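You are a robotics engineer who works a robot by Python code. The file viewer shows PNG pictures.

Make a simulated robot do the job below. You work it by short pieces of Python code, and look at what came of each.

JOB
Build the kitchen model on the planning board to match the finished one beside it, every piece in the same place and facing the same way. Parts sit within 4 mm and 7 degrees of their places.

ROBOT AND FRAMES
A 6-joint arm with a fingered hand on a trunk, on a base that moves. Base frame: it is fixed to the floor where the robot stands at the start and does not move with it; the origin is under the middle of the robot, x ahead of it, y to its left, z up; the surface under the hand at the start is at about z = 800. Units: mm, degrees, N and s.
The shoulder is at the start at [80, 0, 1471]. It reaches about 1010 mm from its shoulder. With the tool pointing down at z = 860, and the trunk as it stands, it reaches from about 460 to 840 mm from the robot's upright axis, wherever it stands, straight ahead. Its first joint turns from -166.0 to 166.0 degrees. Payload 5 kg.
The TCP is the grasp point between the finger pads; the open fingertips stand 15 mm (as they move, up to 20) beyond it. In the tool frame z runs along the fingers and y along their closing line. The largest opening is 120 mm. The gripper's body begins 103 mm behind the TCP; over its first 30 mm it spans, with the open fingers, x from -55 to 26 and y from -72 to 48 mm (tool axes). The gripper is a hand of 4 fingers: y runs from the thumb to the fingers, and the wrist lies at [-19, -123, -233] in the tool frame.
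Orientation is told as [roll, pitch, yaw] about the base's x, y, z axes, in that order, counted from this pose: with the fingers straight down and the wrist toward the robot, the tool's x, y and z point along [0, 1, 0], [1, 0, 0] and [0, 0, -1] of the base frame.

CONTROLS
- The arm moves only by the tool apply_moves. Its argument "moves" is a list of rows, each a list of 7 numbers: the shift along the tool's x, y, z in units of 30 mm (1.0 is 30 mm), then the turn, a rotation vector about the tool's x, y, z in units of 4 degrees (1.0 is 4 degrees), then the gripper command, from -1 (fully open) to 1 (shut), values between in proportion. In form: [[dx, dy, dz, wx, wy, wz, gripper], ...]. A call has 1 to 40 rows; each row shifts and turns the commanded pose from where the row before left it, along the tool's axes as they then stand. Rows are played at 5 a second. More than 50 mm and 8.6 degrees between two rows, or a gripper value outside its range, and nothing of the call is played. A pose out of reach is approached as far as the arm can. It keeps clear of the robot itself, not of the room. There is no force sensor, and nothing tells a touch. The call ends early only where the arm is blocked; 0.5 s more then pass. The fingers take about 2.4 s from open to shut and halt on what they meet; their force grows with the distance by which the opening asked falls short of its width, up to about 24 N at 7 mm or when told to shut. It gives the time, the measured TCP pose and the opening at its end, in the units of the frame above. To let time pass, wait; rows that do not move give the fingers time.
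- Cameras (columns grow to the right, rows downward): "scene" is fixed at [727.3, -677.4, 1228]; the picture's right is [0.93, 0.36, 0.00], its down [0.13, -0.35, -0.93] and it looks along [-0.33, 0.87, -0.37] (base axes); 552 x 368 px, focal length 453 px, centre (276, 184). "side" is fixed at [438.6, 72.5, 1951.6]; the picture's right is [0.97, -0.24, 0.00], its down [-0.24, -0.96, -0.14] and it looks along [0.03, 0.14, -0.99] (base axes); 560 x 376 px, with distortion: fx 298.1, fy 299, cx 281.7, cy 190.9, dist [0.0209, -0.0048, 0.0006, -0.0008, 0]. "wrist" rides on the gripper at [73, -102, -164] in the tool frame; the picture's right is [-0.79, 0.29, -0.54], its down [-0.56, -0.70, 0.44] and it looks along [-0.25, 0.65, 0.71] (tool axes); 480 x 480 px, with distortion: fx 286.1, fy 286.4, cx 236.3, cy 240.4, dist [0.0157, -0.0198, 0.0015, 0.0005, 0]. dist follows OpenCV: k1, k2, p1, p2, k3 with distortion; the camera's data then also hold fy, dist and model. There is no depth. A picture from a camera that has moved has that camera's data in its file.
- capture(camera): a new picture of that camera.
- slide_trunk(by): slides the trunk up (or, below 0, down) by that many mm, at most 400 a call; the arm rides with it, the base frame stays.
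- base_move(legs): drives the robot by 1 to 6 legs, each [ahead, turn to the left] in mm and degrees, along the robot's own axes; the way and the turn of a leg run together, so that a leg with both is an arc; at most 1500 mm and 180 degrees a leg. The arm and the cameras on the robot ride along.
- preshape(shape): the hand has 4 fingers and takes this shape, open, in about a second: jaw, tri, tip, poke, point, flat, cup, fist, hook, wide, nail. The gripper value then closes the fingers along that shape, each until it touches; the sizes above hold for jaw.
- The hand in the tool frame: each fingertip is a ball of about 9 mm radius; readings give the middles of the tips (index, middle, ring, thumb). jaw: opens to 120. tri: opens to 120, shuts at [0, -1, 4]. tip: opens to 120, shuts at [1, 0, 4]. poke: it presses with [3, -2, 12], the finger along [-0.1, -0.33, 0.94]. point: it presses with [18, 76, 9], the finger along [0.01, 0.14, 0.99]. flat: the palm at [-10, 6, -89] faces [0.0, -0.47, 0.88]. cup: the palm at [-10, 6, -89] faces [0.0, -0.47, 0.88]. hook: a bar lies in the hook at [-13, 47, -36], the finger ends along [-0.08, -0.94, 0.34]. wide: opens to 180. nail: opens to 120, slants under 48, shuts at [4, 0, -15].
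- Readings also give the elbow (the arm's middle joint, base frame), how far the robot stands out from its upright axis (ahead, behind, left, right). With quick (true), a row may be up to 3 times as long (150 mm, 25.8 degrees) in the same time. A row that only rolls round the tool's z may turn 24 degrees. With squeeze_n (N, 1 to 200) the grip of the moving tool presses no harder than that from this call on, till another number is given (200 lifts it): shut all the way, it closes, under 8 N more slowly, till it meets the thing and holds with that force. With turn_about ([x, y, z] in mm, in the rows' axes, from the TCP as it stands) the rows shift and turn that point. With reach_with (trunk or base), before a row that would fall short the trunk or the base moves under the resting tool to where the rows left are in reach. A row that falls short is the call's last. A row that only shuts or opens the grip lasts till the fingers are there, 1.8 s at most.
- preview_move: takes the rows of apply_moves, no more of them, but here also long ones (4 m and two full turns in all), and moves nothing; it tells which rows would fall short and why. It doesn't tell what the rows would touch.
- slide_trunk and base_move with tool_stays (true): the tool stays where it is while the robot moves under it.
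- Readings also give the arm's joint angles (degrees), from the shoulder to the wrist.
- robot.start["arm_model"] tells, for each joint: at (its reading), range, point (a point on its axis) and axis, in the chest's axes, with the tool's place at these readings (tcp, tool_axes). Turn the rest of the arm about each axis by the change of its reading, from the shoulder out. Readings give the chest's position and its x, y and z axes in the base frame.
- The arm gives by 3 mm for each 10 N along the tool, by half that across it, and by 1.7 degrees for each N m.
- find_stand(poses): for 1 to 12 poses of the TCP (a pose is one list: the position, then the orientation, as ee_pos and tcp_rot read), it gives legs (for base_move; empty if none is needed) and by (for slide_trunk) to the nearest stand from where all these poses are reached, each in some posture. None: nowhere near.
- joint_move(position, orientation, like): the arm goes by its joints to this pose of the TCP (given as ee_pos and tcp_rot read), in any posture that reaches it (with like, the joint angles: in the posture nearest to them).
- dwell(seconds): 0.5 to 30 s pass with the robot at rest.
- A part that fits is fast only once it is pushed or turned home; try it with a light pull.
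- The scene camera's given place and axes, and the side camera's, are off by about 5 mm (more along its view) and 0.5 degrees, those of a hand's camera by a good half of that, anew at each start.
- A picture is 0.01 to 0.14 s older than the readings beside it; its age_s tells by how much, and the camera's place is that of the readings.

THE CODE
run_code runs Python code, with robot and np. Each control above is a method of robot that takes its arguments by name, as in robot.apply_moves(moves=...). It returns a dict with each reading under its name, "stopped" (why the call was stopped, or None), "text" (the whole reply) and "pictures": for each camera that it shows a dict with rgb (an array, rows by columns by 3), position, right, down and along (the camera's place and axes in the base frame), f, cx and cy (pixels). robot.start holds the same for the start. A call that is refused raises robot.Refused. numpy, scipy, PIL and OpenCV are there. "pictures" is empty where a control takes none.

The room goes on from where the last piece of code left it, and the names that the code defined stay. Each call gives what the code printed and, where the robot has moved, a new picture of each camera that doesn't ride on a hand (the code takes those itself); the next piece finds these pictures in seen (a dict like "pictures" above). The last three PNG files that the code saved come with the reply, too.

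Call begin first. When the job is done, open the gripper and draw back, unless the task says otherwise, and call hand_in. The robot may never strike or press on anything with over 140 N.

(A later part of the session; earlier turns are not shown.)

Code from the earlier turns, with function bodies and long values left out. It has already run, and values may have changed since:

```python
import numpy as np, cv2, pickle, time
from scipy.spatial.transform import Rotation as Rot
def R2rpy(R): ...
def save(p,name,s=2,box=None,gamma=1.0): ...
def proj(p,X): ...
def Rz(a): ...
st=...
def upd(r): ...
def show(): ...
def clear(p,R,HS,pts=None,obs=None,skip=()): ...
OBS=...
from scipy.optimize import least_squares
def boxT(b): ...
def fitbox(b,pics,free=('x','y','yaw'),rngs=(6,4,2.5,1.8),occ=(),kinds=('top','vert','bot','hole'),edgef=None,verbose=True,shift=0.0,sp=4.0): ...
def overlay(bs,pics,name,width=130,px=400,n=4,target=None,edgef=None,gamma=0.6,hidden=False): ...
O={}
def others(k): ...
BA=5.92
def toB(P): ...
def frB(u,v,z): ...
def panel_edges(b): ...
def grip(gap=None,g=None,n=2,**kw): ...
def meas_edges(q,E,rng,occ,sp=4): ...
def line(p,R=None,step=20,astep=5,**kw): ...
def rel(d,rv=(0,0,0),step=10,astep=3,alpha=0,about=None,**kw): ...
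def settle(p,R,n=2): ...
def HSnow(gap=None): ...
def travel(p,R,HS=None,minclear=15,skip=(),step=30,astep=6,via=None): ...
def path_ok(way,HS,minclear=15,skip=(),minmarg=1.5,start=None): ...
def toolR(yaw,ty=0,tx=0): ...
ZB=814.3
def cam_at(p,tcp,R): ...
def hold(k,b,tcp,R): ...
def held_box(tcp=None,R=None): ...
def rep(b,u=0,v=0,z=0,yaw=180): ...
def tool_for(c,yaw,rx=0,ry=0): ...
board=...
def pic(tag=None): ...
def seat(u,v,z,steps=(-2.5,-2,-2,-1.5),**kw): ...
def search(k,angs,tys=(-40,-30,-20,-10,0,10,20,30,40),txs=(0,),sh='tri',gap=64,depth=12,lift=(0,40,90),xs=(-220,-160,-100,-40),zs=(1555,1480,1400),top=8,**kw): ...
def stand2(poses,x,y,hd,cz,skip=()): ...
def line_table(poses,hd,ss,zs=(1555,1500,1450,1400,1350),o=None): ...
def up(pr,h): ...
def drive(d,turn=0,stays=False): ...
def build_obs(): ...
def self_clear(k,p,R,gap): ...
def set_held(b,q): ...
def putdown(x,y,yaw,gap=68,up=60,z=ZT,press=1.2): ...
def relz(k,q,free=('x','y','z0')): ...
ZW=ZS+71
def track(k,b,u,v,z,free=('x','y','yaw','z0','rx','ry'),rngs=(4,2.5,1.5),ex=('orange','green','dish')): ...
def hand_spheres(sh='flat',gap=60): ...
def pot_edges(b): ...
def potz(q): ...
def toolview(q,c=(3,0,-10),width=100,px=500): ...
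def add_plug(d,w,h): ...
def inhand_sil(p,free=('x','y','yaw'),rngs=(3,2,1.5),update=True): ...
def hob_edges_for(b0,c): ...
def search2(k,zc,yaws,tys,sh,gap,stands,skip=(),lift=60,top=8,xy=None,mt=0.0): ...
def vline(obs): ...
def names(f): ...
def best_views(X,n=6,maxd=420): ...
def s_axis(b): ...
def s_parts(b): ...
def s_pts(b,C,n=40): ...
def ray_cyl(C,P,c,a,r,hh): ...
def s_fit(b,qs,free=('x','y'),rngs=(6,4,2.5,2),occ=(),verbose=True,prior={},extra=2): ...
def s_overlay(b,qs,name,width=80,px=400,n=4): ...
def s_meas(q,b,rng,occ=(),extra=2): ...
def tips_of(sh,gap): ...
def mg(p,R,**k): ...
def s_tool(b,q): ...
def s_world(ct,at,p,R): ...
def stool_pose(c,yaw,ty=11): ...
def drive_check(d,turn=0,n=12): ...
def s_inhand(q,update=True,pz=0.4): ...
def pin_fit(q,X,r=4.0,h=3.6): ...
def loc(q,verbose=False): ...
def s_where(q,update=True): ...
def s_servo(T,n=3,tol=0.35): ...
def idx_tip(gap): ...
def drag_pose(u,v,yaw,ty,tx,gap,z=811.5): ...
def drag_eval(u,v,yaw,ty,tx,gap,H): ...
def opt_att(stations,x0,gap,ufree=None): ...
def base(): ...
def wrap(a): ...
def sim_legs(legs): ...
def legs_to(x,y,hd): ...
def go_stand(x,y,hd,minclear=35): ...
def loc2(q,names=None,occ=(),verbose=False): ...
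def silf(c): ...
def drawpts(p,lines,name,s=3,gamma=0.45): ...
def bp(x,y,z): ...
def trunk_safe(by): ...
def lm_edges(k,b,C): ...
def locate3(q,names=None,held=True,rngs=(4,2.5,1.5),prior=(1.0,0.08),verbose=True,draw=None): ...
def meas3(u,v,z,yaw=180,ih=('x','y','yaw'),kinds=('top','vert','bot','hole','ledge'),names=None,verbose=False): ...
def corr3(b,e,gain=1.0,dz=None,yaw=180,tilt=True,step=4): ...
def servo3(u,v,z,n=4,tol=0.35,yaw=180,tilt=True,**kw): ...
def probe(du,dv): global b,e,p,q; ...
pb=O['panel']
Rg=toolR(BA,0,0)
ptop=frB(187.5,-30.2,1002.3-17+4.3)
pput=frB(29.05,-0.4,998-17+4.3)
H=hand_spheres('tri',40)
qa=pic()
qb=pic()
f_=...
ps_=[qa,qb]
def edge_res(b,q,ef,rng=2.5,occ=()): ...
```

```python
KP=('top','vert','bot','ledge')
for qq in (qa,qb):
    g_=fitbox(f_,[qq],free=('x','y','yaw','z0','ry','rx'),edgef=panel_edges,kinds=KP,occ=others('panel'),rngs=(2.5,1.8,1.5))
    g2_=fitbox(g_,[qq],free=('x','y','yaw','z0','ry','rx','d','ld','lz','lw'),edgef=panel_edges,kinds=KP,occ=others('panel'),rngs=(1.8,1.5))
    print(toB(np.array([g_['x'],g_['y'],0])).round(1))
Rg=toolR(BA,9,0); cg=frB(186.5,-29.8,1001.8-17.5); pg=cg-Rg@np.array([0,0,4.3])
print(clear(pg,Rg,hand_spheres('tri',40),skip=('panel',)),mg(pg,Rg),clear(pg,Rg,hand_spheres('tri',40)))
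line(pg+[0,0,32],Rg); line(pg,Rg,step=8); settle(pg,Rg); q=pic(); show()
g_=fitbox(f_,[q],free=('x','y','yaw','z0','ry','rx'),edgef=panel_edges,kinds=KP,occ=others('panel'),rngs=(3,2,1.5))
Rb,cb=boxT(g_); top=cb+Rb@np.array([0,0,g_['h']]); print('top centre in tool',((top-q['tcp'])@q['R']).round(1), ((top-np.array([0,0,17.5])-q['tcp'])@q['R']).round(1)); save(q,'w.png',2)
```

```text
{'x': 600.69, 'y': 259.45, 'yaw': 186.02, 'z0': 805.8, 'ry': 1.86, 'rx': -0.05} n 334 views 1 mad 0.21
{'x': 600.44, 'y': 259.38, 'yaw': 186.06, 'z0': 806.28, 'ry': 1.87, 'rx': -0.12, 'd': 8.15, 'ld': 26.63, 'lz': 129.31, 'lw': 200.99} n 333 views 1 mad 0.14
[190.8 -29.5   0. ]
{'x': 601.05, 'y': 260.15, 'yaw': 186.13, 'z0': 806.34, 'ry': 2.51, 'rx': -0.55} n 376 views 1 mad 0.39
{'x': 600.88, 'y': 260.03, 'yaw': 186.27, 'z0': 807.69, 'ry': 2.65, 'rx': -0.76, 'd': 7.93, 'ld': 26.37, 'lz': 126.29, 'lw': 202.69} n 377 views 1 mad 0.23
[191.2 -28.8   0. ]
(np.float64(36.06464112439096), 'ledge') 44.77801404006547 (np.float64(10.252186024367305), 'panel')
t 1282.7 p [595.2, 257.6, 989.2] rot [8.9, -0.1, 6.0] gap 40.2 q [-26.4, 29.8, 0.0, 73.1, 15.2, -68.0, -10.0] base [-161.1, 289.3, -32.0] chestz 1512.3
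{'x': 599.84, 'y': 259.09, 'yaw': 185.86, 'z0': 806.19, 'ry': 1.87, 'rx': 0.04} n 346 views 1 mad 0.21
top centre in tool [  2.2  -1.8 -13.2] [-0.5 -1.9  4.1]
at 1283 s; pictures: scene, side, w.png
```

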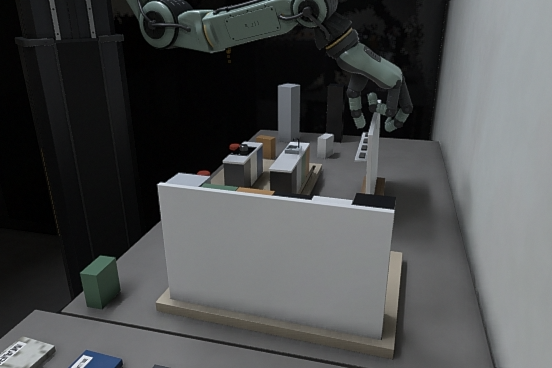

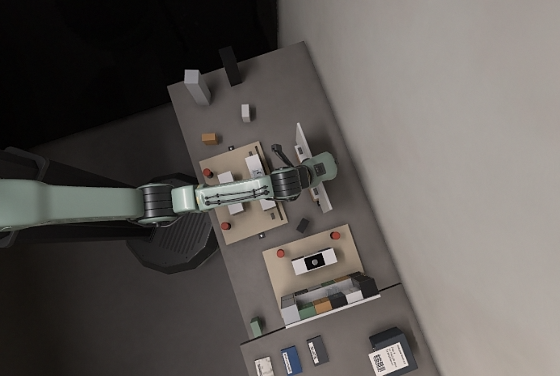

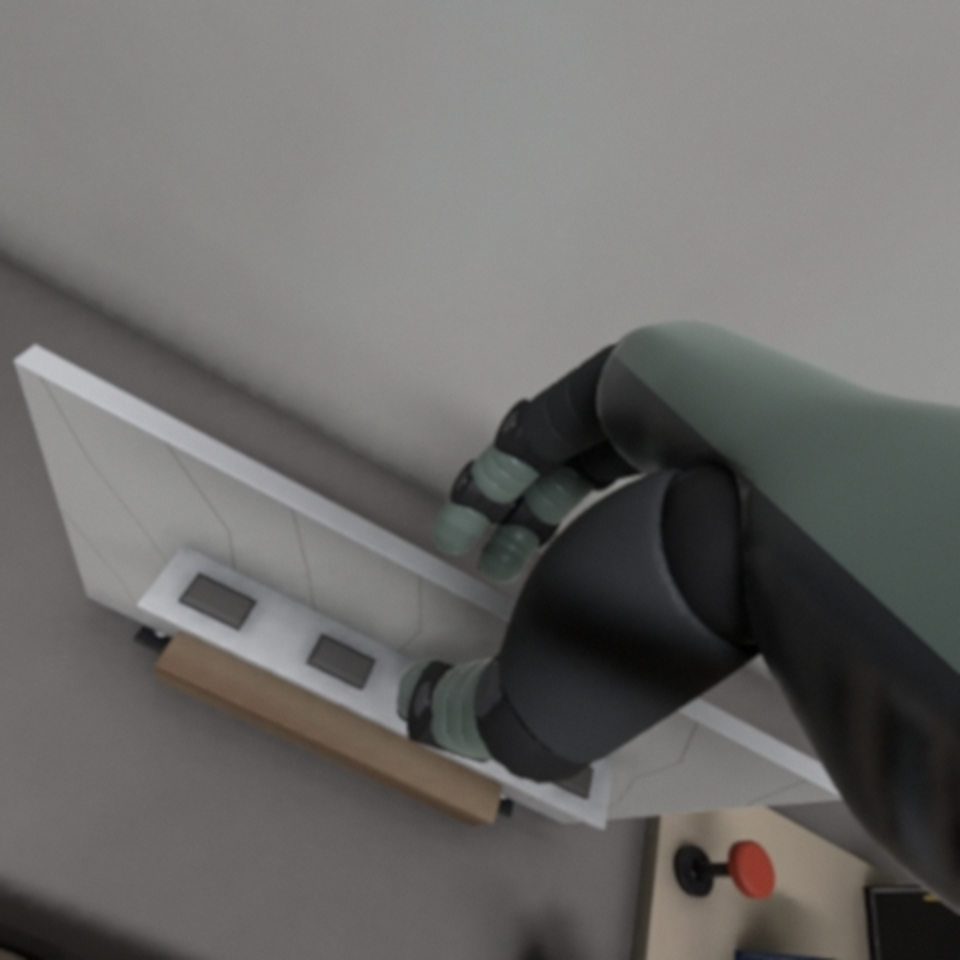

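```python
O['panel']=dict(g_,d=8.15,ld=26.7,lz=129.8,lw=200.6); build_obs()
grip(16); grip(g=1,n=4,squeeze_n=18); q=pic(); print(q['gap'],q['tips'])
def pfit(b,q,free=('x','y','yaw','z0','ry','rx'),rngs=(3,2,1.5),occ=None,verbose=False):
    return fitbox(b,[q],free=free,edgef=panel_edges,kinds=KP,occ=others('panel') if occ is None else occ,rngs=rngs,verbose=verbose)
g_=pfit(O['panel'],q,verbose=True)
du=np.radians(g_['ry']-0.4)*179; print('move u',du)
rel(Rz(BA)@np.array([du,0,0]),step=2); q=pic(); g_=pfit(dict(g_,ry=0.4),q,verbose=True); print(q['gap'],q['tips'])
overlay([g_],[q],'o.png',width=420,px=900,n=1,edgef=panel_edges)
```

```text
2.9 [[11.5, 8.7, 3.9], [-10.0, 8.8, 4.6], [-32.3, -6.1, -77.0], [-0.2, -11.6, 2.7]]
{'x': 599.81, 'y': 259.2, 'yaw': 185.89, 'z0': 806.57, 'ry': 2.09, 'rx': -0.06} n 327 views 1 mad 0.16
move u 5.287880419833804
{'x': 599.69, 'y': 261.08, 'yaw': 185.71, 'z0': 806.82, 'ry': 0.27, 'rx': -0.51} n 338 views 1 mad 0.22
3.1 [[12.3, 9.3, 5.0], [-10.0, 8.8, 4.6], [-32.3, -6.1, -77.0], [-0.2, -11.6, 2.7]]
at 1288 s; pictures: scene, side, o.png
```

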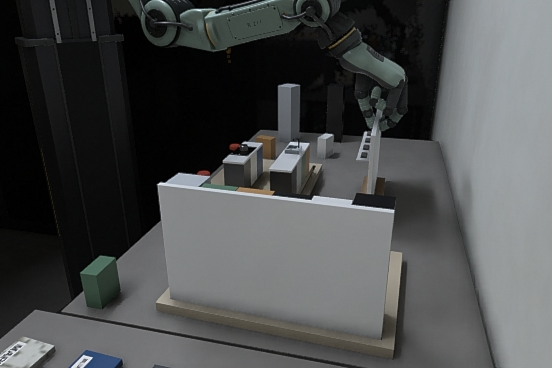

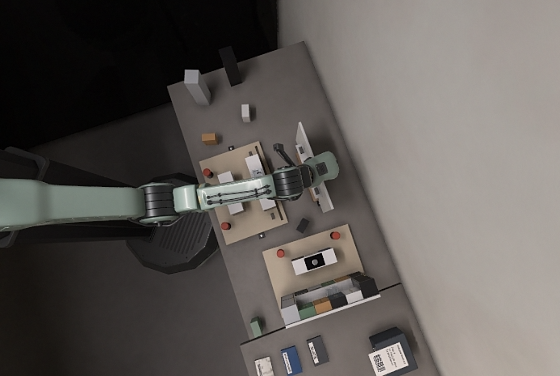

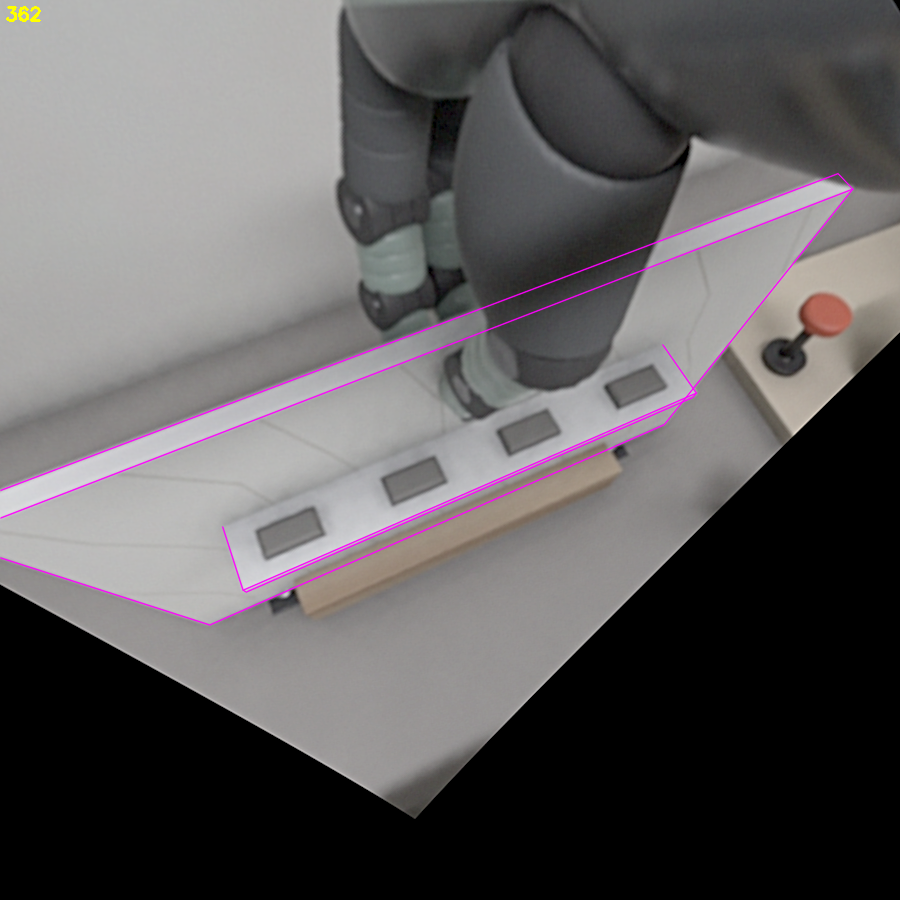

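```python
hold('panel',g_,q['tcp'],q['R']); build_obs(); print('ledge' in OBS, st.held['pts'].shape, st.held['ct'].round(1))
def p_inhand(q,free=('x','y','yaw','z0','ry','rx'),rngs=(4,2.5,1.5),update=True,occ=None):
    hb=held_box(q['tcp'],q['R']); f=pfit(hb,q,free=free,rngs=rngs,occ=list(O.values()) if occ is None else occ)
    print('  in hand d',{k:round(float(f[k]-hb[k]),2) for k in free},'gap',q['gap'])
    if update: set_held(f,q)
    return f
rel([0,0,8],step=3); q=pic(); f=p_inhand(q)
rel([0,0,30],step=5); q=pic(); f=p_inhand(q); show(); print({k:round(float(f[k]),2) for k in ('x','y','z0','yaw','rx','ry')})
overlay([f],[q],'o.png',width=420,px=900,n=1,edgef=panel_edges)
```

```text
False (396, 3) [-26.2  -1.3 180.6]
  in hand d {'x': -1.35, 'y': 2.15, 'yaw': 0.08, 'z0': -0.2, 'ry': -0.4, 'rx': -0.73} gap 3.0
  in hand d {'x': -0.15, 'y': 0.89, 'yaw': -1.24, 'z0': 0.3, 'ry': -0.0, 'rx': -0.51} gap 3.4
t 1292.1 p [602.1, 258.7, 1027.9] rot [8.9, 0.0, 6.0] gap 3.4 q [-26.5, 31.7, 0.0, 76.6, 14.6, -73.1, -8.3] base [-161.1, 289.3, -32.0] chestz 1512.3
{'x': 599.06, 'y': 264.32, 'z0': 845.51, 'yaw': 184.58, 'rx': -1.79, 'ry': -0.18}
at 1292 s; pictures: scene, side, o.png
```

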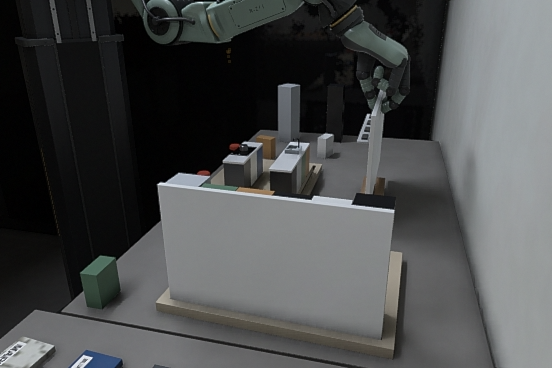

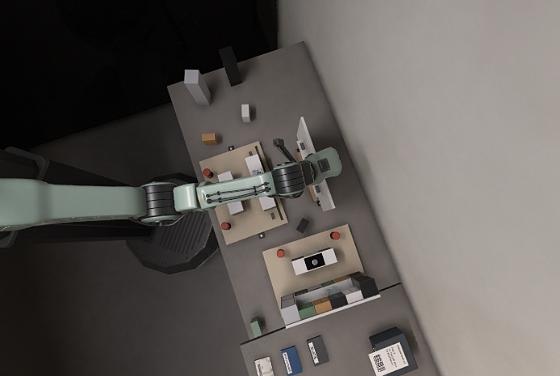

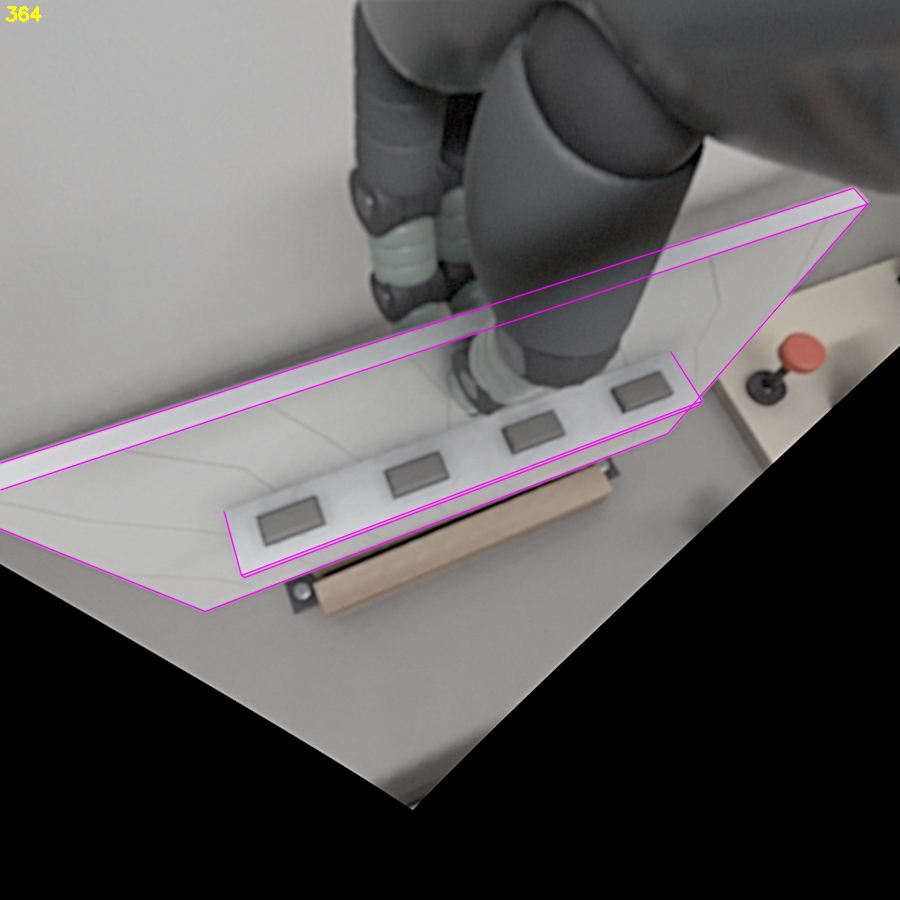

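```python
for i in range(2):
    upd(robot.dwell(seconds=1.5)); q=pic(); f=p_inhand(q); print(st.r['t'],{k:round(float(f[k]),2) for k in ('x','y','z0','yaw','rx','ry')},q['tips'])
```

```text
in hand d {'x': -1.68, 'y': -1.73, 'yaw': 0.21, 'z0': -0.11, 'ry': -0.62, 'rx': 0.48} gap 3.0
1294.1 {'x': 597.33, 'y': 262.59, 'z0': 845.3, 'yaw': 184.79, 'rx': -1.31, 'ry': -0.8} [[10.9, 9.7, 4.4], [-11.5, 9.3, 5.6], [-32.9, -5.6, -76.1], [-0.2, -11.6, 2.7]]
  in hand d {'x': 0.24, 'y': 0.24, 'yaw': 0.52, 'z0': -0.13, 'ry': 0.1, 'rx': -0.1} gap 2.8
1296.1 {'x': 597.57, 'y': 262.83, 'z0': 845.17, 'yaw': 185.3, 'rx': -1.41, 'ry': -0.69} [[10.9, 9.7, 4.4], [-11.5, 9.3, 5.6], [-32.9, -5.6, -76.1], [-1.1, -11.9, 3.0]]
at 1296 s; pictures: scene, side
```

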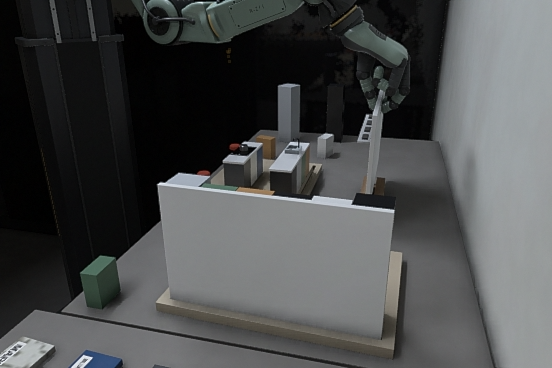

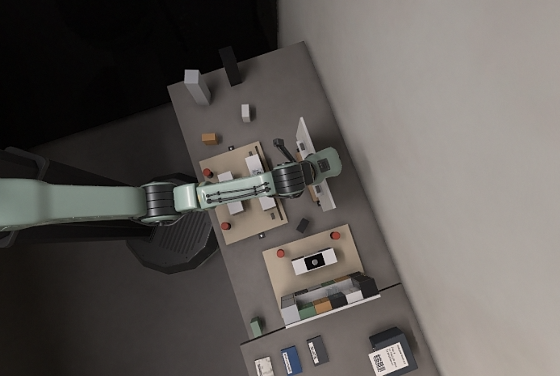

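```python
raws=[]
for i in range(10):
    r=robot.capture(camera='wrist'); raws.append((r['t'],r['pictures']['wrist']['rgb'],r['finger_gap']))
for t_,rgb,gp_ in raws:
    qq={k:v for k,v in q.items() if k not in('fl','flg')}; qq['rgb']=rgb
    g_=pfit(f,qq,occ=[],rngs=(3,1.8)); print(t_,gp_,{k:round(float(g_[k]),2) for k in ('x','y','z0','yaw','rx','ry')})
```

```text
Traceback (most recent call last):
  File "code190", line 3, in <module>
    r=robot.capture(camera='wrist'); raws.append((r['t'],r['pictures']['wrist']['rgb'],r['finger_gap']))
                                                  ~^^^^^
KeyError: 't'
at 1296 s; pictures: none, as the robot has not moved
```

```python
raws=[]
for i in range(10):
    r=robot.capture(camera='wrist'); raws.append(r['pictures']['wrist']['rgb'])
    if i==4: upd(robot.dwell(seconds=0.5))
upd(robot.dwell(seconds=0.5)); print(st.r['t'])
for rgb in raws:
    qq={k:v for k,v in q.items() if k not in('fl','flg')}; qq['rgb']=rgb
    g_=pfit(f,qq,occ=[],rngs=(3,1.8)); print({k:round(float(g_[k]),2) for k in ('x','y','z0','yaw','rx','ry')})
```

```text
1297.2
{'x': 597.57, 'y': 262.84, 'z0': 845.16, 'yaw': 185.3, 'rx': -1.41, 'ry': -0.69}
{'x': 597.56, 'y': 262.84, 'z0': 845.16, 'yaw': 185.3, 'rx': -1.41, 'ry': -0.69}
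{'x': 597.55, 'y': 262.83, 'z0': 845.18, 'yaw': 185.3, 'rx': -1.41, 'ry': -0.7}
{'x': 597.55, 'y': 262.83, 'z0': 845.16, 'yaw': 185.3, 'rx': -1.41, 'ry': -0.7}
{'x': 597.56, 'y': 262.81, 'z0': 845.16, 'yaw': 185.3, 'rx': -1.4, 'ry': -0.7}
{'x': 597.56, 'y': 262.9, 'z0': 845.17, 'yaw': 185.3, 'rx': -1.43, 'ry': -0.69}
{'x': 597.55, 'y': 262.89, 'z0': 845.17, 'yaw': 185.3, 'rx': -1.42, 'ry': -0.69}
{'x': 597.54, 'y': 262.87, 'z0': 845.18, 'yaw': 185.31, 'rx': -1.43, 'ry': -0.7}
{'x': 597.55, 'y': 262.89, 'z0': 845.18, 'yaw': 185.3, 'rx': -1.42, 'ry': -0.69}
{'x': 597.56, 'y': 262.92, 'z0': 845.15, 'yaw': 185.3, 'rx': -1.43, 'ry': -0.69}
at 1297 s; pictures: scene, side
```

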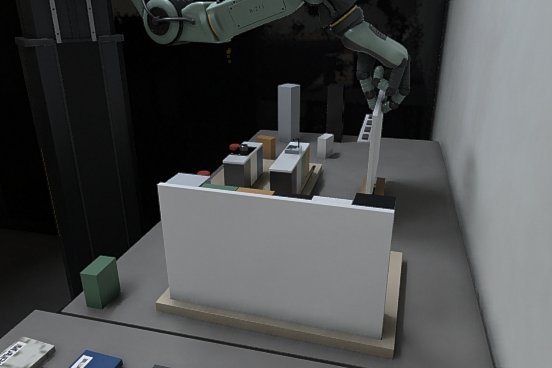

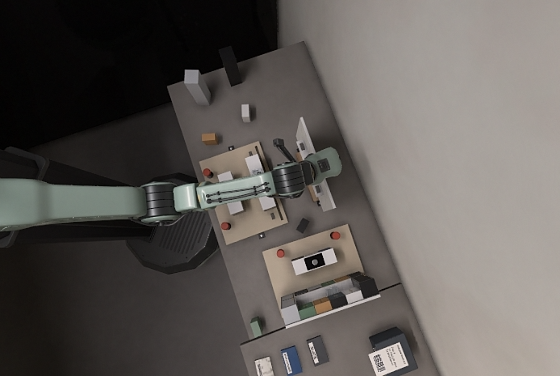

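```python
PU,PV=29.05,-0.4
sl=np.array([board['x'],board['y'],0])+Rz(board['yaw'])@np.array([board['hx'],board['hy'],0]); print('slot',toB(sl).round(2),board['yaw'],BA)
H=HSnow()
w1=tool_for(frB(190,PV+4,846),BA+180); w2=tool_for(frB(PU+14,PV,840),BA+180)
print(R2rpy(w1[1]).round(1)); ok=path_ok([w1,w2],H,minclear=8); print(ok); assert ok[0]
line(*w1,step=8,astep=1); line(*w2,step=10,astep=1); upd(robot.dwell(seconds=1.5)); q=pic(); f=p_inhand(q)
p=locate3(q,draw='l.png'); b=held_box(p['tcp'],p['R']); print(rep(b,PU,PV,ZB)); show()
overlay([b,board],[p],'o.png',width=150,px=900,n=1,target=frB(25,135,820))
```

```text
slot [29.03 -0.32  0.  ] 5.98148787815994 5.92
[ 7.5 -0.7  6.7]
(True, (16.2, 'green'), np.float64(25.41253500481666))
  in hand d {'x': -0.08, 'y': 0.62, 'yaw': 0.13, 'z0': -0.19, 'ry': 0.26, 'rx': -0.82} gap 0.9
loc3 n 215 e [ 0.38  0.14  0.96 -0.13  0.1  -0.07] mad 0.15 {'board': 34, 'blue': 2, 'orange': 12, 'green': 11, 'dish': 1, 'oven': 9, 'top_long': 124, 'stud': 22}
[14.84  0.23 25.83  0.27 -0.75  0.16]
t 1303.9 p [453.0, 273.7, 1021.5] rot [7.5, -0.6, 6.9] gap 0.9 q [-27.0, 10.6, 0.0, 108.3, 13.2, -82.8, -6.7] base [-161.1, 289.3, -32.0] chestz 1512.2
at 1304 s; pictures: scene, side, l.png, o.png
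```

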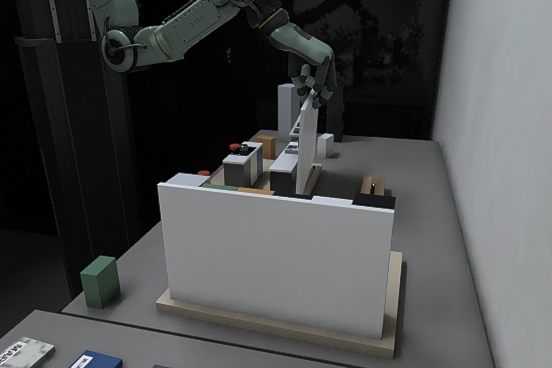

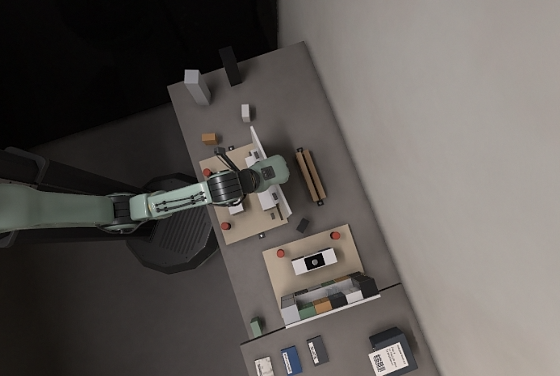

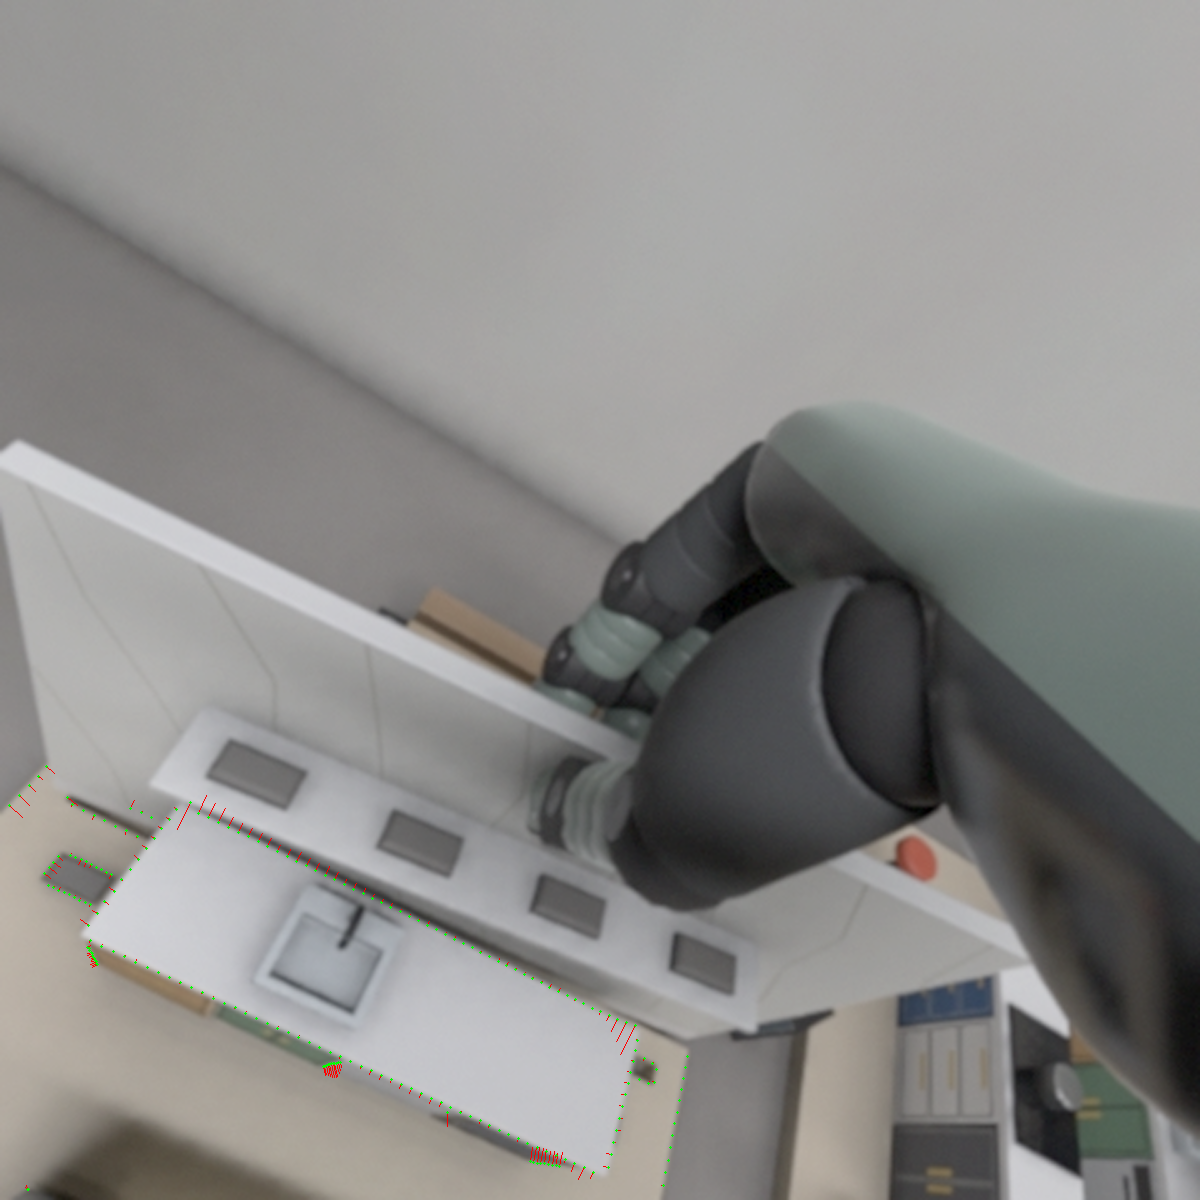

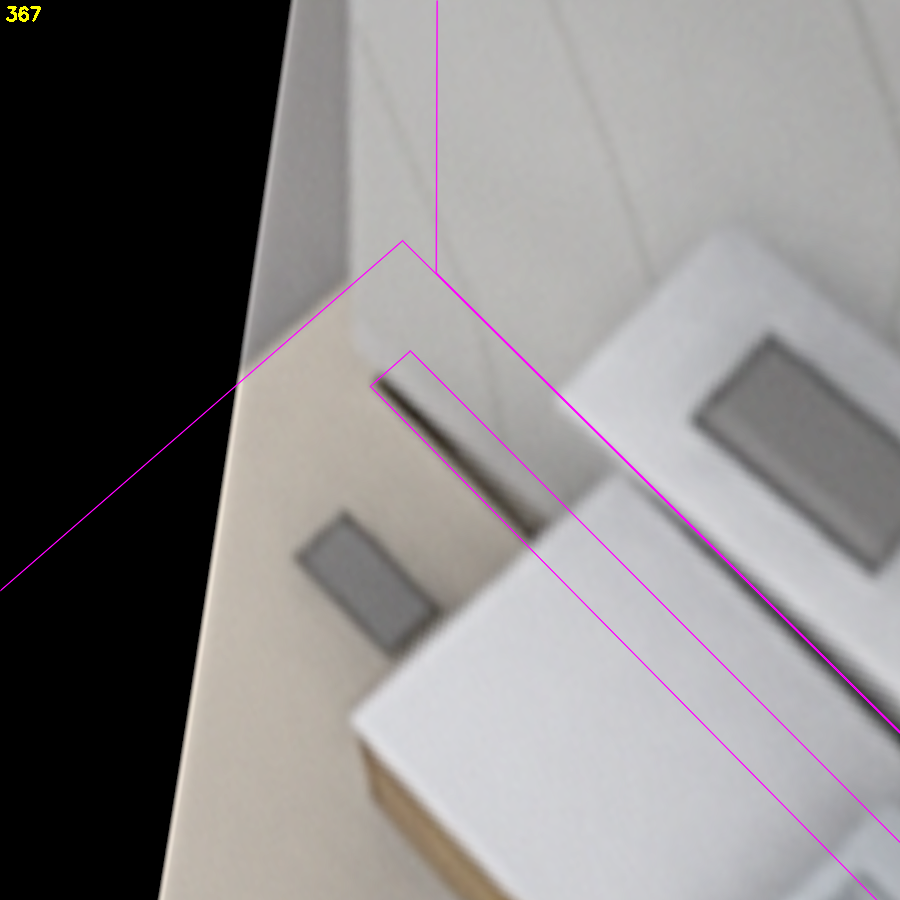

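```python
def tilted(b,dry,drx=0,piv=179):
    Rb,cb=boxT(b); P=cb+Rb@np.array([0,0,piv]); b2=dict(b,ry=b['ry']+dry,rx=b['rx']+drx); R2,c2=boxT(b2); c=P-R2@np.array([0,0,piv]); b2.update(x=c[0],y=c[1],z0=c[2]); return b2
def pscore(b,q):
    M=meas_edges(q,panel_edges(b),1.5,list(O.values()),4); P=np.array([m[0] for m in M]); r=((np.array([m[1] for m in M])-proj(q,P))*np.array([m[2] for m in M])).sum(1); return int((abs(r)<0.6).sum())
def p_wide(b,q,drys=(-8,-6,-4,-2,0,2,4),drxs=(0,)):
    R_=[]
    for dry in drys:
        for drx in drxs:
            g=pfit(tilted(b,dry,drx),q,occ=list(O.values()),rngs=(5,3,2,1.5)); R_.append((pscore(g,q),dry,drx,g))
    R_.sort(key=lambda t:-t[0]); return R_
R_=p_wide(b,p,drxs=(0,-2))
for s_,dry,drx,g in R_[:6]: print(s_,dry,drx,rep(g,PU,PV,ZB))
g=R_[0][3]; print(q['tips'])
overlay([g],[p],'o.png',width=420,px=900,n=1,edgef=panel_edges)
r=robot.capture(camera='scene'); save(r['pictures']['scene'],'s.png',7,box=(255,60,365,210),gamma=0.7)
```

```text
71 2 -2 [18.63  3.09 25.21  0.35 -1.94  1.45]
63 -4 -2 [ 3.4   9.08 22.7   0.98 -4.11 -3.26]
63 -2 -2 [13.    4.51 23.22  0.36 -2.51 -0.51]
63 0 -2 [17.31  4.62 25.88  0.66 -2.77  1.18]
62 0 0 [14.46  2.58 23.81  0.19 -1.59 -0.04]
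61 -6 0 [-4.96  0.39 26.35  0.96 -1.18 -5.95]
[[11.6, 8.4, 4.8], [-11.8, 9.9, 5.8], [-32.9, -5.6, -76.1], [-1.1, -11.9, 3.0]]
at 1304 s; pictures: o.png, s.png
```

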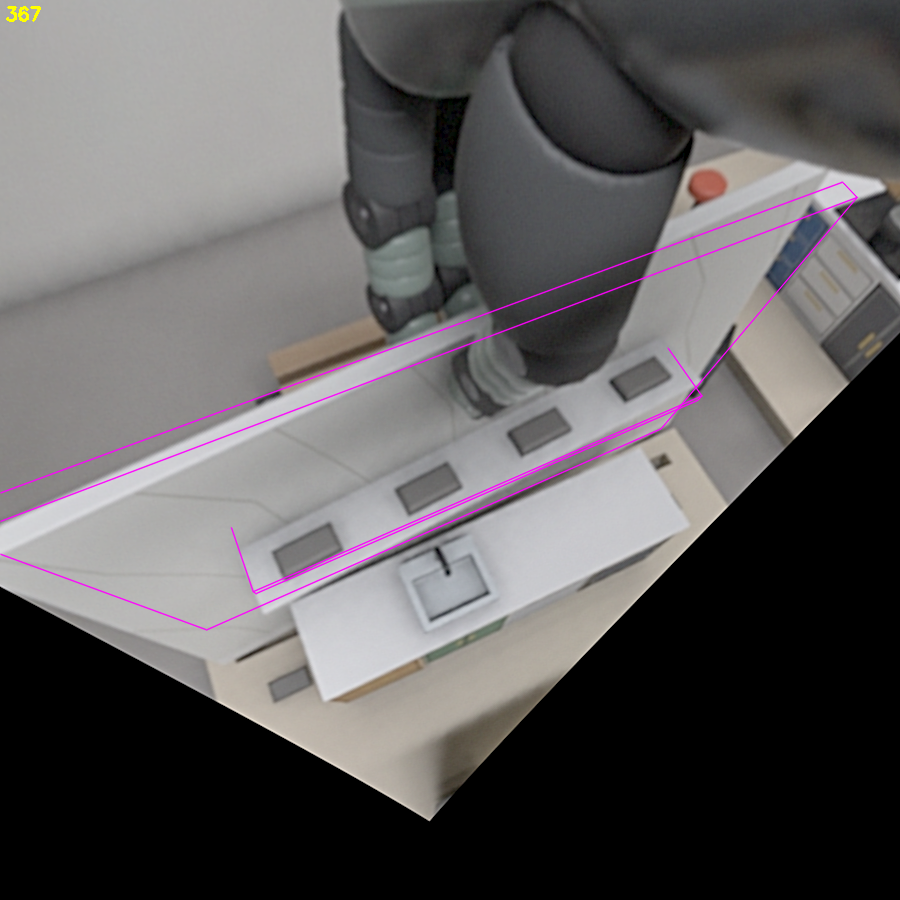

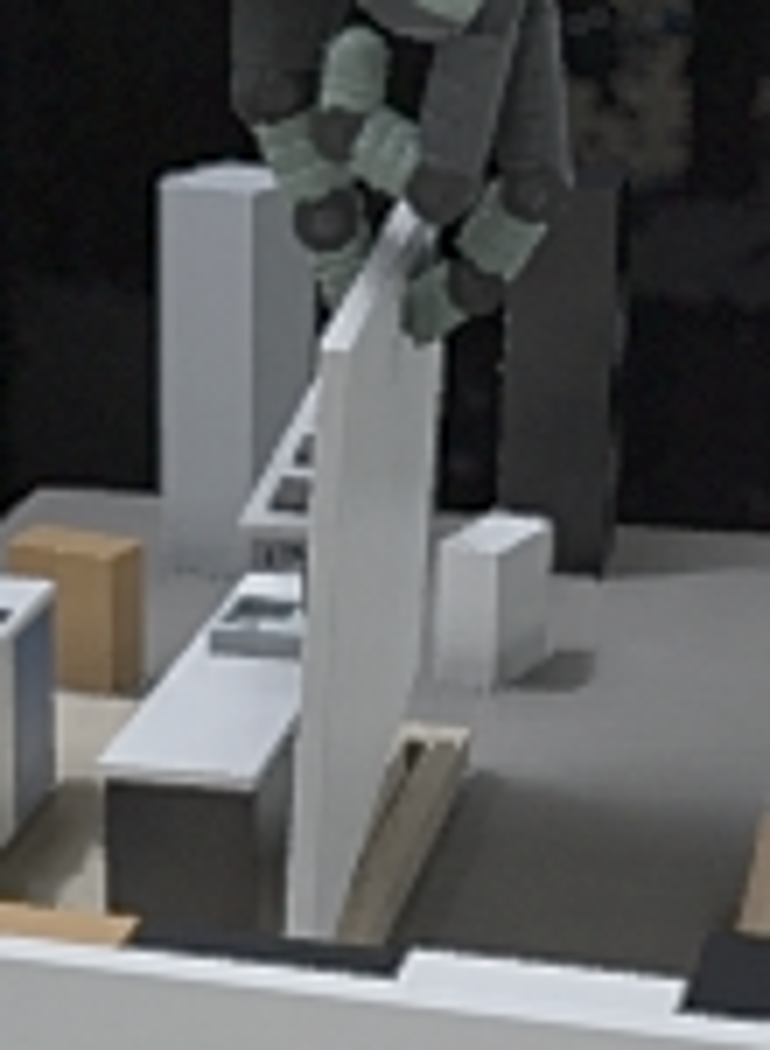

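```python
def ppts(b):
    Rb,c=boxT(b); d=b['d']/2; w=b['w']/2; lw=b['lw']/2
    L=[(-d,-w,b['h']),(d,-w,0),(d+b['ld'],-lw,b['lz']),(d,-lw,b['lz']),(d+b['ld'],lw,b['lz']),(d,w,0)]+[(d+13.5,y,b['lz']+3.4) for y in (-76.6,-25.5,25.5,76.6)]
    return c+np.array(L)@Rb.T
U=np.array([(18,440),(50,783),(150,783),(208,708),(757,1030),(690,1040),(257,773),(420,841),(568,906),(704,962)])/2.5-.5
ks=('x','y','z0','yaw','rx','ry')
s=least_squares(lambda x:(proj(p,ppts({**b,**dict(zip(ks,x))}))-U).ravel(),[b[k] for k in ks],loss='soft_l1'); g={**b,**dict(zip(ks,s.x))}; print(s.fun.round(1)); print(rep(g,PU,PV,ZB))
g=pfit(g,p,occ=list(O.values()),rngs=(3,2,1.5),verbose=True); print(rep(g,PU,PV,ZB),pscore(g,p))
def pcorners(g):
    Rb,c=boxT(g); return {n:toB(c+Rb@np.array(x)).round(1).tolist() for n,x in dict(BLf=(g['d']/2,-g['w']/2,0),BRf=(g['d']/2,g['w']/2,0),TLf=(g['d']/2,-g['w']/2,g['h']),TRf=(g['d']/2,g['w']/2,g['h'])).items()}
print(pcorners(g)); Rb,c=boxT(g); print('tips in panel frame',((p['tcp']+np.array(q['tips'])[[0,1,3]]@p['R'].T-c)@Rb).round(1))
overlay([g],[p],'o.png',width=420,px=900,n=1,edgef=panel_edges)
```

```text
[-0.2  0.1  1.5  2.4 -0.7  0.2 -1.2 -1.6 -0.9  0.8 -2.4 -0.1  1.1 -0.4  1.   0.1  0.8 -0.7  0.2  0.1]
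[ 7.04  0.88 25.68  4.28 -0.51 -2.53]
{'x': 443.98, 'y': 273.03, 'yaw': 190.3, 'z0': 840.05, 'ry': -2.53, 'rx': -0.5} n 275 views 1 mad 0.19
[ 7.27  0.61 25.75  4.38 -0.5  -2.53] 167
{'BLf': [20.6, 152.9, 841.6], 'BRf': [43.9, -153.1, 838.9], 'TLf': [29.4, 151.9, 1037.8], 'TRf': [52.7, -154.2, 1035.1]}
tips in panel frame [[-10.9 -12.3 180.3]
 [-11.2  10.8 176.5]
 [ 10.1  -0.8 179.4]]
at 1304 s; pictures: o.png
```

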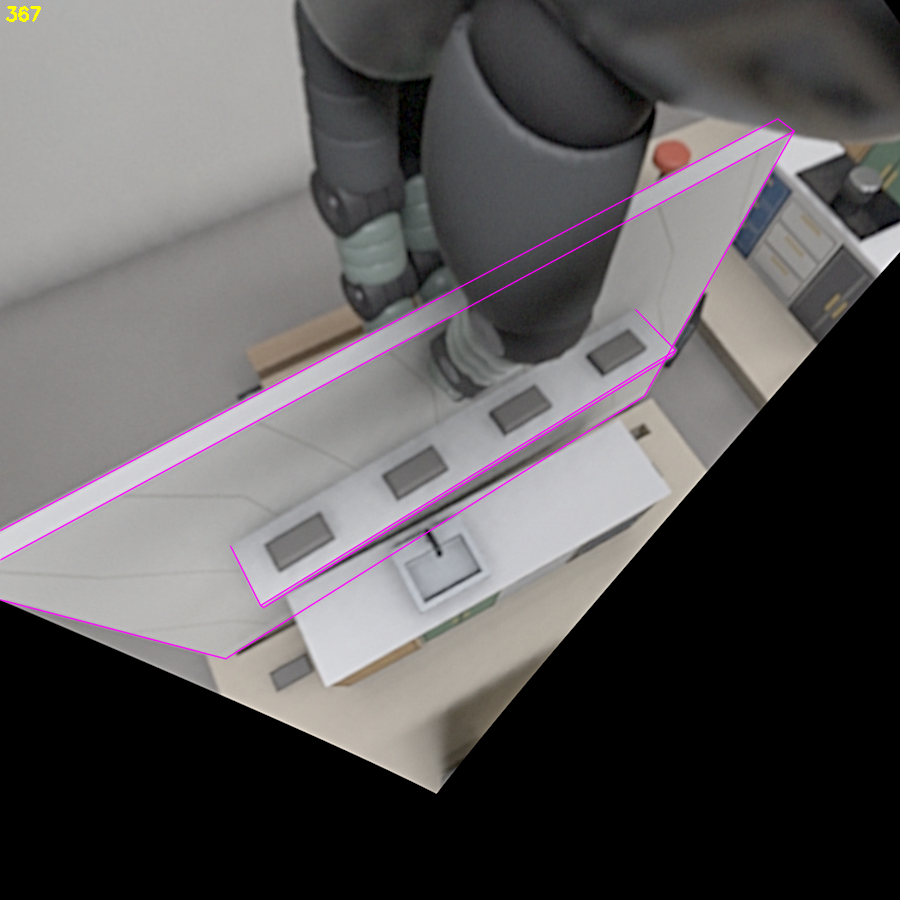

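```python
set_held(g,p)
def turned(b,dyaw,dry,drx=0,piv=179):
    Rb,cb=boxT(b); P=cb+Rb@np.array([0,0,piv]); b2=dict(b,yaw=b['yaw']+dyaw,ry=b['ry']+dry,rx=b['rx']+drx); R2,c2=boxT(b2); c=P-R2@np.array([0,0,piv]); b2.update(x=c[0],y=c[1],z0=c[2]); return b2
def p_track(q):
    hb=held_box(q['tcp'],q['R']); oc=list(O.values()); best=None
    for dy,dr in [(0,0),(1.5,0),(-1.5,0),(0,1.5),(0,-1.5),(3,0),(-3,0),(3,-2),(-3,2),(3,2),(-3,-2),(5,0),(-5,0)]:
        g=pfit(turned(hb,dy,dr),q,occ=oc,rngs=(5,3,2,1.5)); s_=pscore(g,q)
        if best is None or s_>best[0]: best=(s_,g)
        if s_>135: break
    s_,g=best; print('  in hand d',{k:round(float(g[k]-hb[k]),2) for k in ('yaw','rx','ry')},'score',s_,'gap',q['gap'],end=' ')
    set_held(g,q); return g
def p_meas(wait=0.8):
    if wait: upd(robot.dwell(seconds=max(wait,0.5)))
    q=pic(); p_track(q); p=locate3(q,verbose=False); b=held_box(p['tcp'],p['R']); e=np.array(rep(b,PU,PV,ZB)); c=pcorners(b)
    print('t',st.r['t'],'\n   ',e,'BL',c['BLf'],'BR',c['BRf'],'cmd-read %.1f'%(st.cp[2]-q['tcp'][2])); return q,p,b,e
def p_goto(b,u,v,z,rx=0,ry=0,yaw=0,step=3,gain=1.):
    Rb,cb=boxT(b); T=frB(u,v,z); Rt,ct=boxT(dict(b,x=T[0],y=T[1],z0=z,yaw=board['yaw']+180+yaw,rx=rx,ry=ry))
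    dR=Rot.from_rotvec(Rot.from_matrix(Rt@Rb.T).as_rotvec()*gain).as_matrix(); Rn=dR@st.cR
    line(st.cp+(ct-cb)*gain+st.cR@st.held['ct']-Rn@st.held['ct'],Rn,step=step,astep=0.8,alpha=0)
f_=fitbox(O['top_long'],[p],free=('x','y','yaw'),edgef=silf(p['position']),occ=[g,O['sink']],verbose=False); print('worktop',rep(f_,0,0,ZW))
p_goto(g,PU+5,PV,ZB+14)
q,p,b,e=p_meas(); q,p,b,e=p_meas(1.5); q,p,b,e=p_meas(1.5)
overlay([b],[p],'o.png',width=420,px=900,n=1,edgef=panel_edges)
```

```text
worktop [-0.34 -0.3   0.   -0.08  0.    0.  ]
  in hand d {'yaw': -3.81, 'rx': 0.9, 'ry': 0.88} score 210 gap 2.8 t 1307.2 
    [ 6.6  -2.39 14.19 -3.92  0.95  0.92] BL [42.1, 150.6, 825.9] BR [21.0, -155.6, 831.0] cmd-read -0.5
  in hand d {'yaw': 1.11, 'rx': -1.12, 'ry': -0.9} score 189 gap 2.3 t 1309.2 
    [ 4.06  1.39 13.79 -2.85 -0.13  0.04] BL [36.7, 154.5, 828.4] BR [21.4, -152.1, 827.7] cmd-read -0.5
  in hand d {'yaw': -0.11, 'rx': -0.07, 'ry': 0.2} score 183 gap 2.2 t 1311.2 
    [ 4.53  1.61 13.97 -2.97 -0.22  0.22] BL [37.5, 154.7, 828.8] BR [21.6, -151.9, 827.7] cmd-read -0.5
at 1311 s; pictures: scene, side, o.png
```

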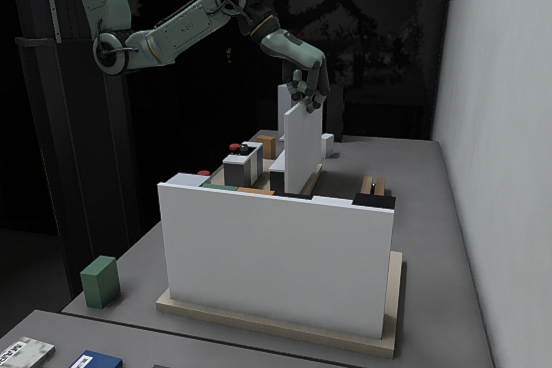

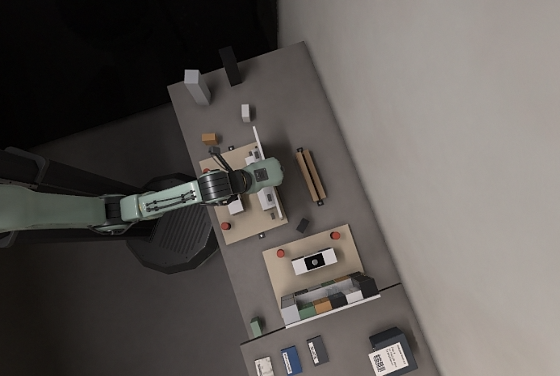

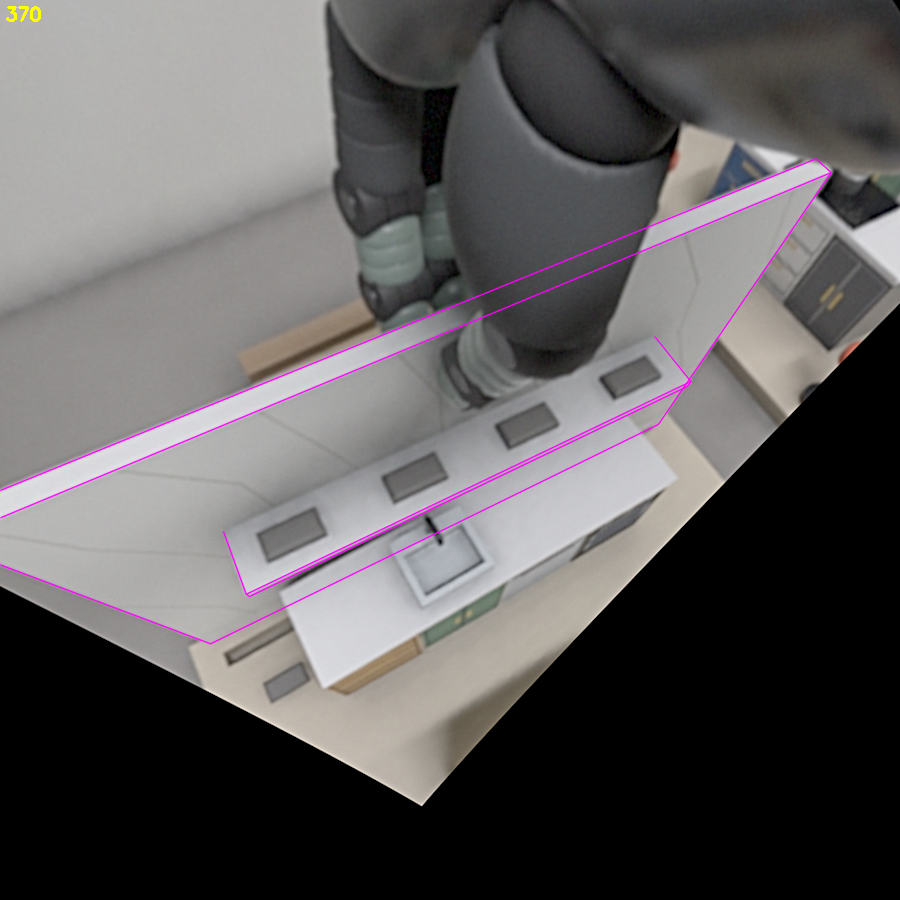

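```python
def p_goto2(b,u,v,z,rx=0,ry=0,hyaw=None,step=2,gain=1.):
    Rb,cb=boxT(b); piv=np.array([0,0,179.]); P=cb+Rb@piv
    yaw=board['yaw']+180; R0,_=boxT(dict(b,yaw=yaw)); T=frB(u,v,z); Rt,ct=boxT(dict(b,x=T[0],y=T[1],z0=z,yaw=yaw,rx=rx,ry=ry))
    dR=Rot.from_rotvec(Rot.from_matrix(Rt@R0.T).as_rotvec()*gain).as_matrix()
    if hyaw is not None: dR=Rz(hyaw-R2rpy(st.cR)[2])@dR
    Rn=dR@st.cR; gt=np.array([0,-1,4.3])
    line(st.cp+(ct+Rt@piv-P)*gain+st.cR@gt-Rn@gt,Rn,step=step,astep=0.6,alpha=0)
print(R2rpy(st.cR).round(1))
p_goto2(b,PU+0.3,-0.3,ZB+10,rx=1.2,ry=0.3,hyaw=5.5); print(R2rpy(st.cR).round(1))
q,p,b,e=p_meas(); q,p,b,e=p_meas(1.0)
overlay([b,board],[p],'o.png',width=120,px=800,n=1,target=frB(25,135,820))
```

```text
[ 7.1 -3.3  2.4]
[ 5.7 -3.5  5.6]
  in hand d {'yaw': 0.39, 'rx': 0.03, 'ry': -0.03} score 196 gap 1.5 t 1314.0 
    [1.22 1.6  9.58 0.44 1.1  0.58] BL [25.0, 154.6, 820.9] BR [27.3, -152.3, 826.8] cmd-read -0.1
  in hand d {'yaw': -0.04, 'rx': 0.05, 'ry': -0.05} score 196 gap 1.5 t 1315.5 
    [1.1  1.42 9.55 0.41 1.17 0.53] BL [25.0, 154.4, 820.7] BR [27.1, -152.5, 826.9] cmd-read -0.1
at 1316 s; pictures: scene, side, o.png
```

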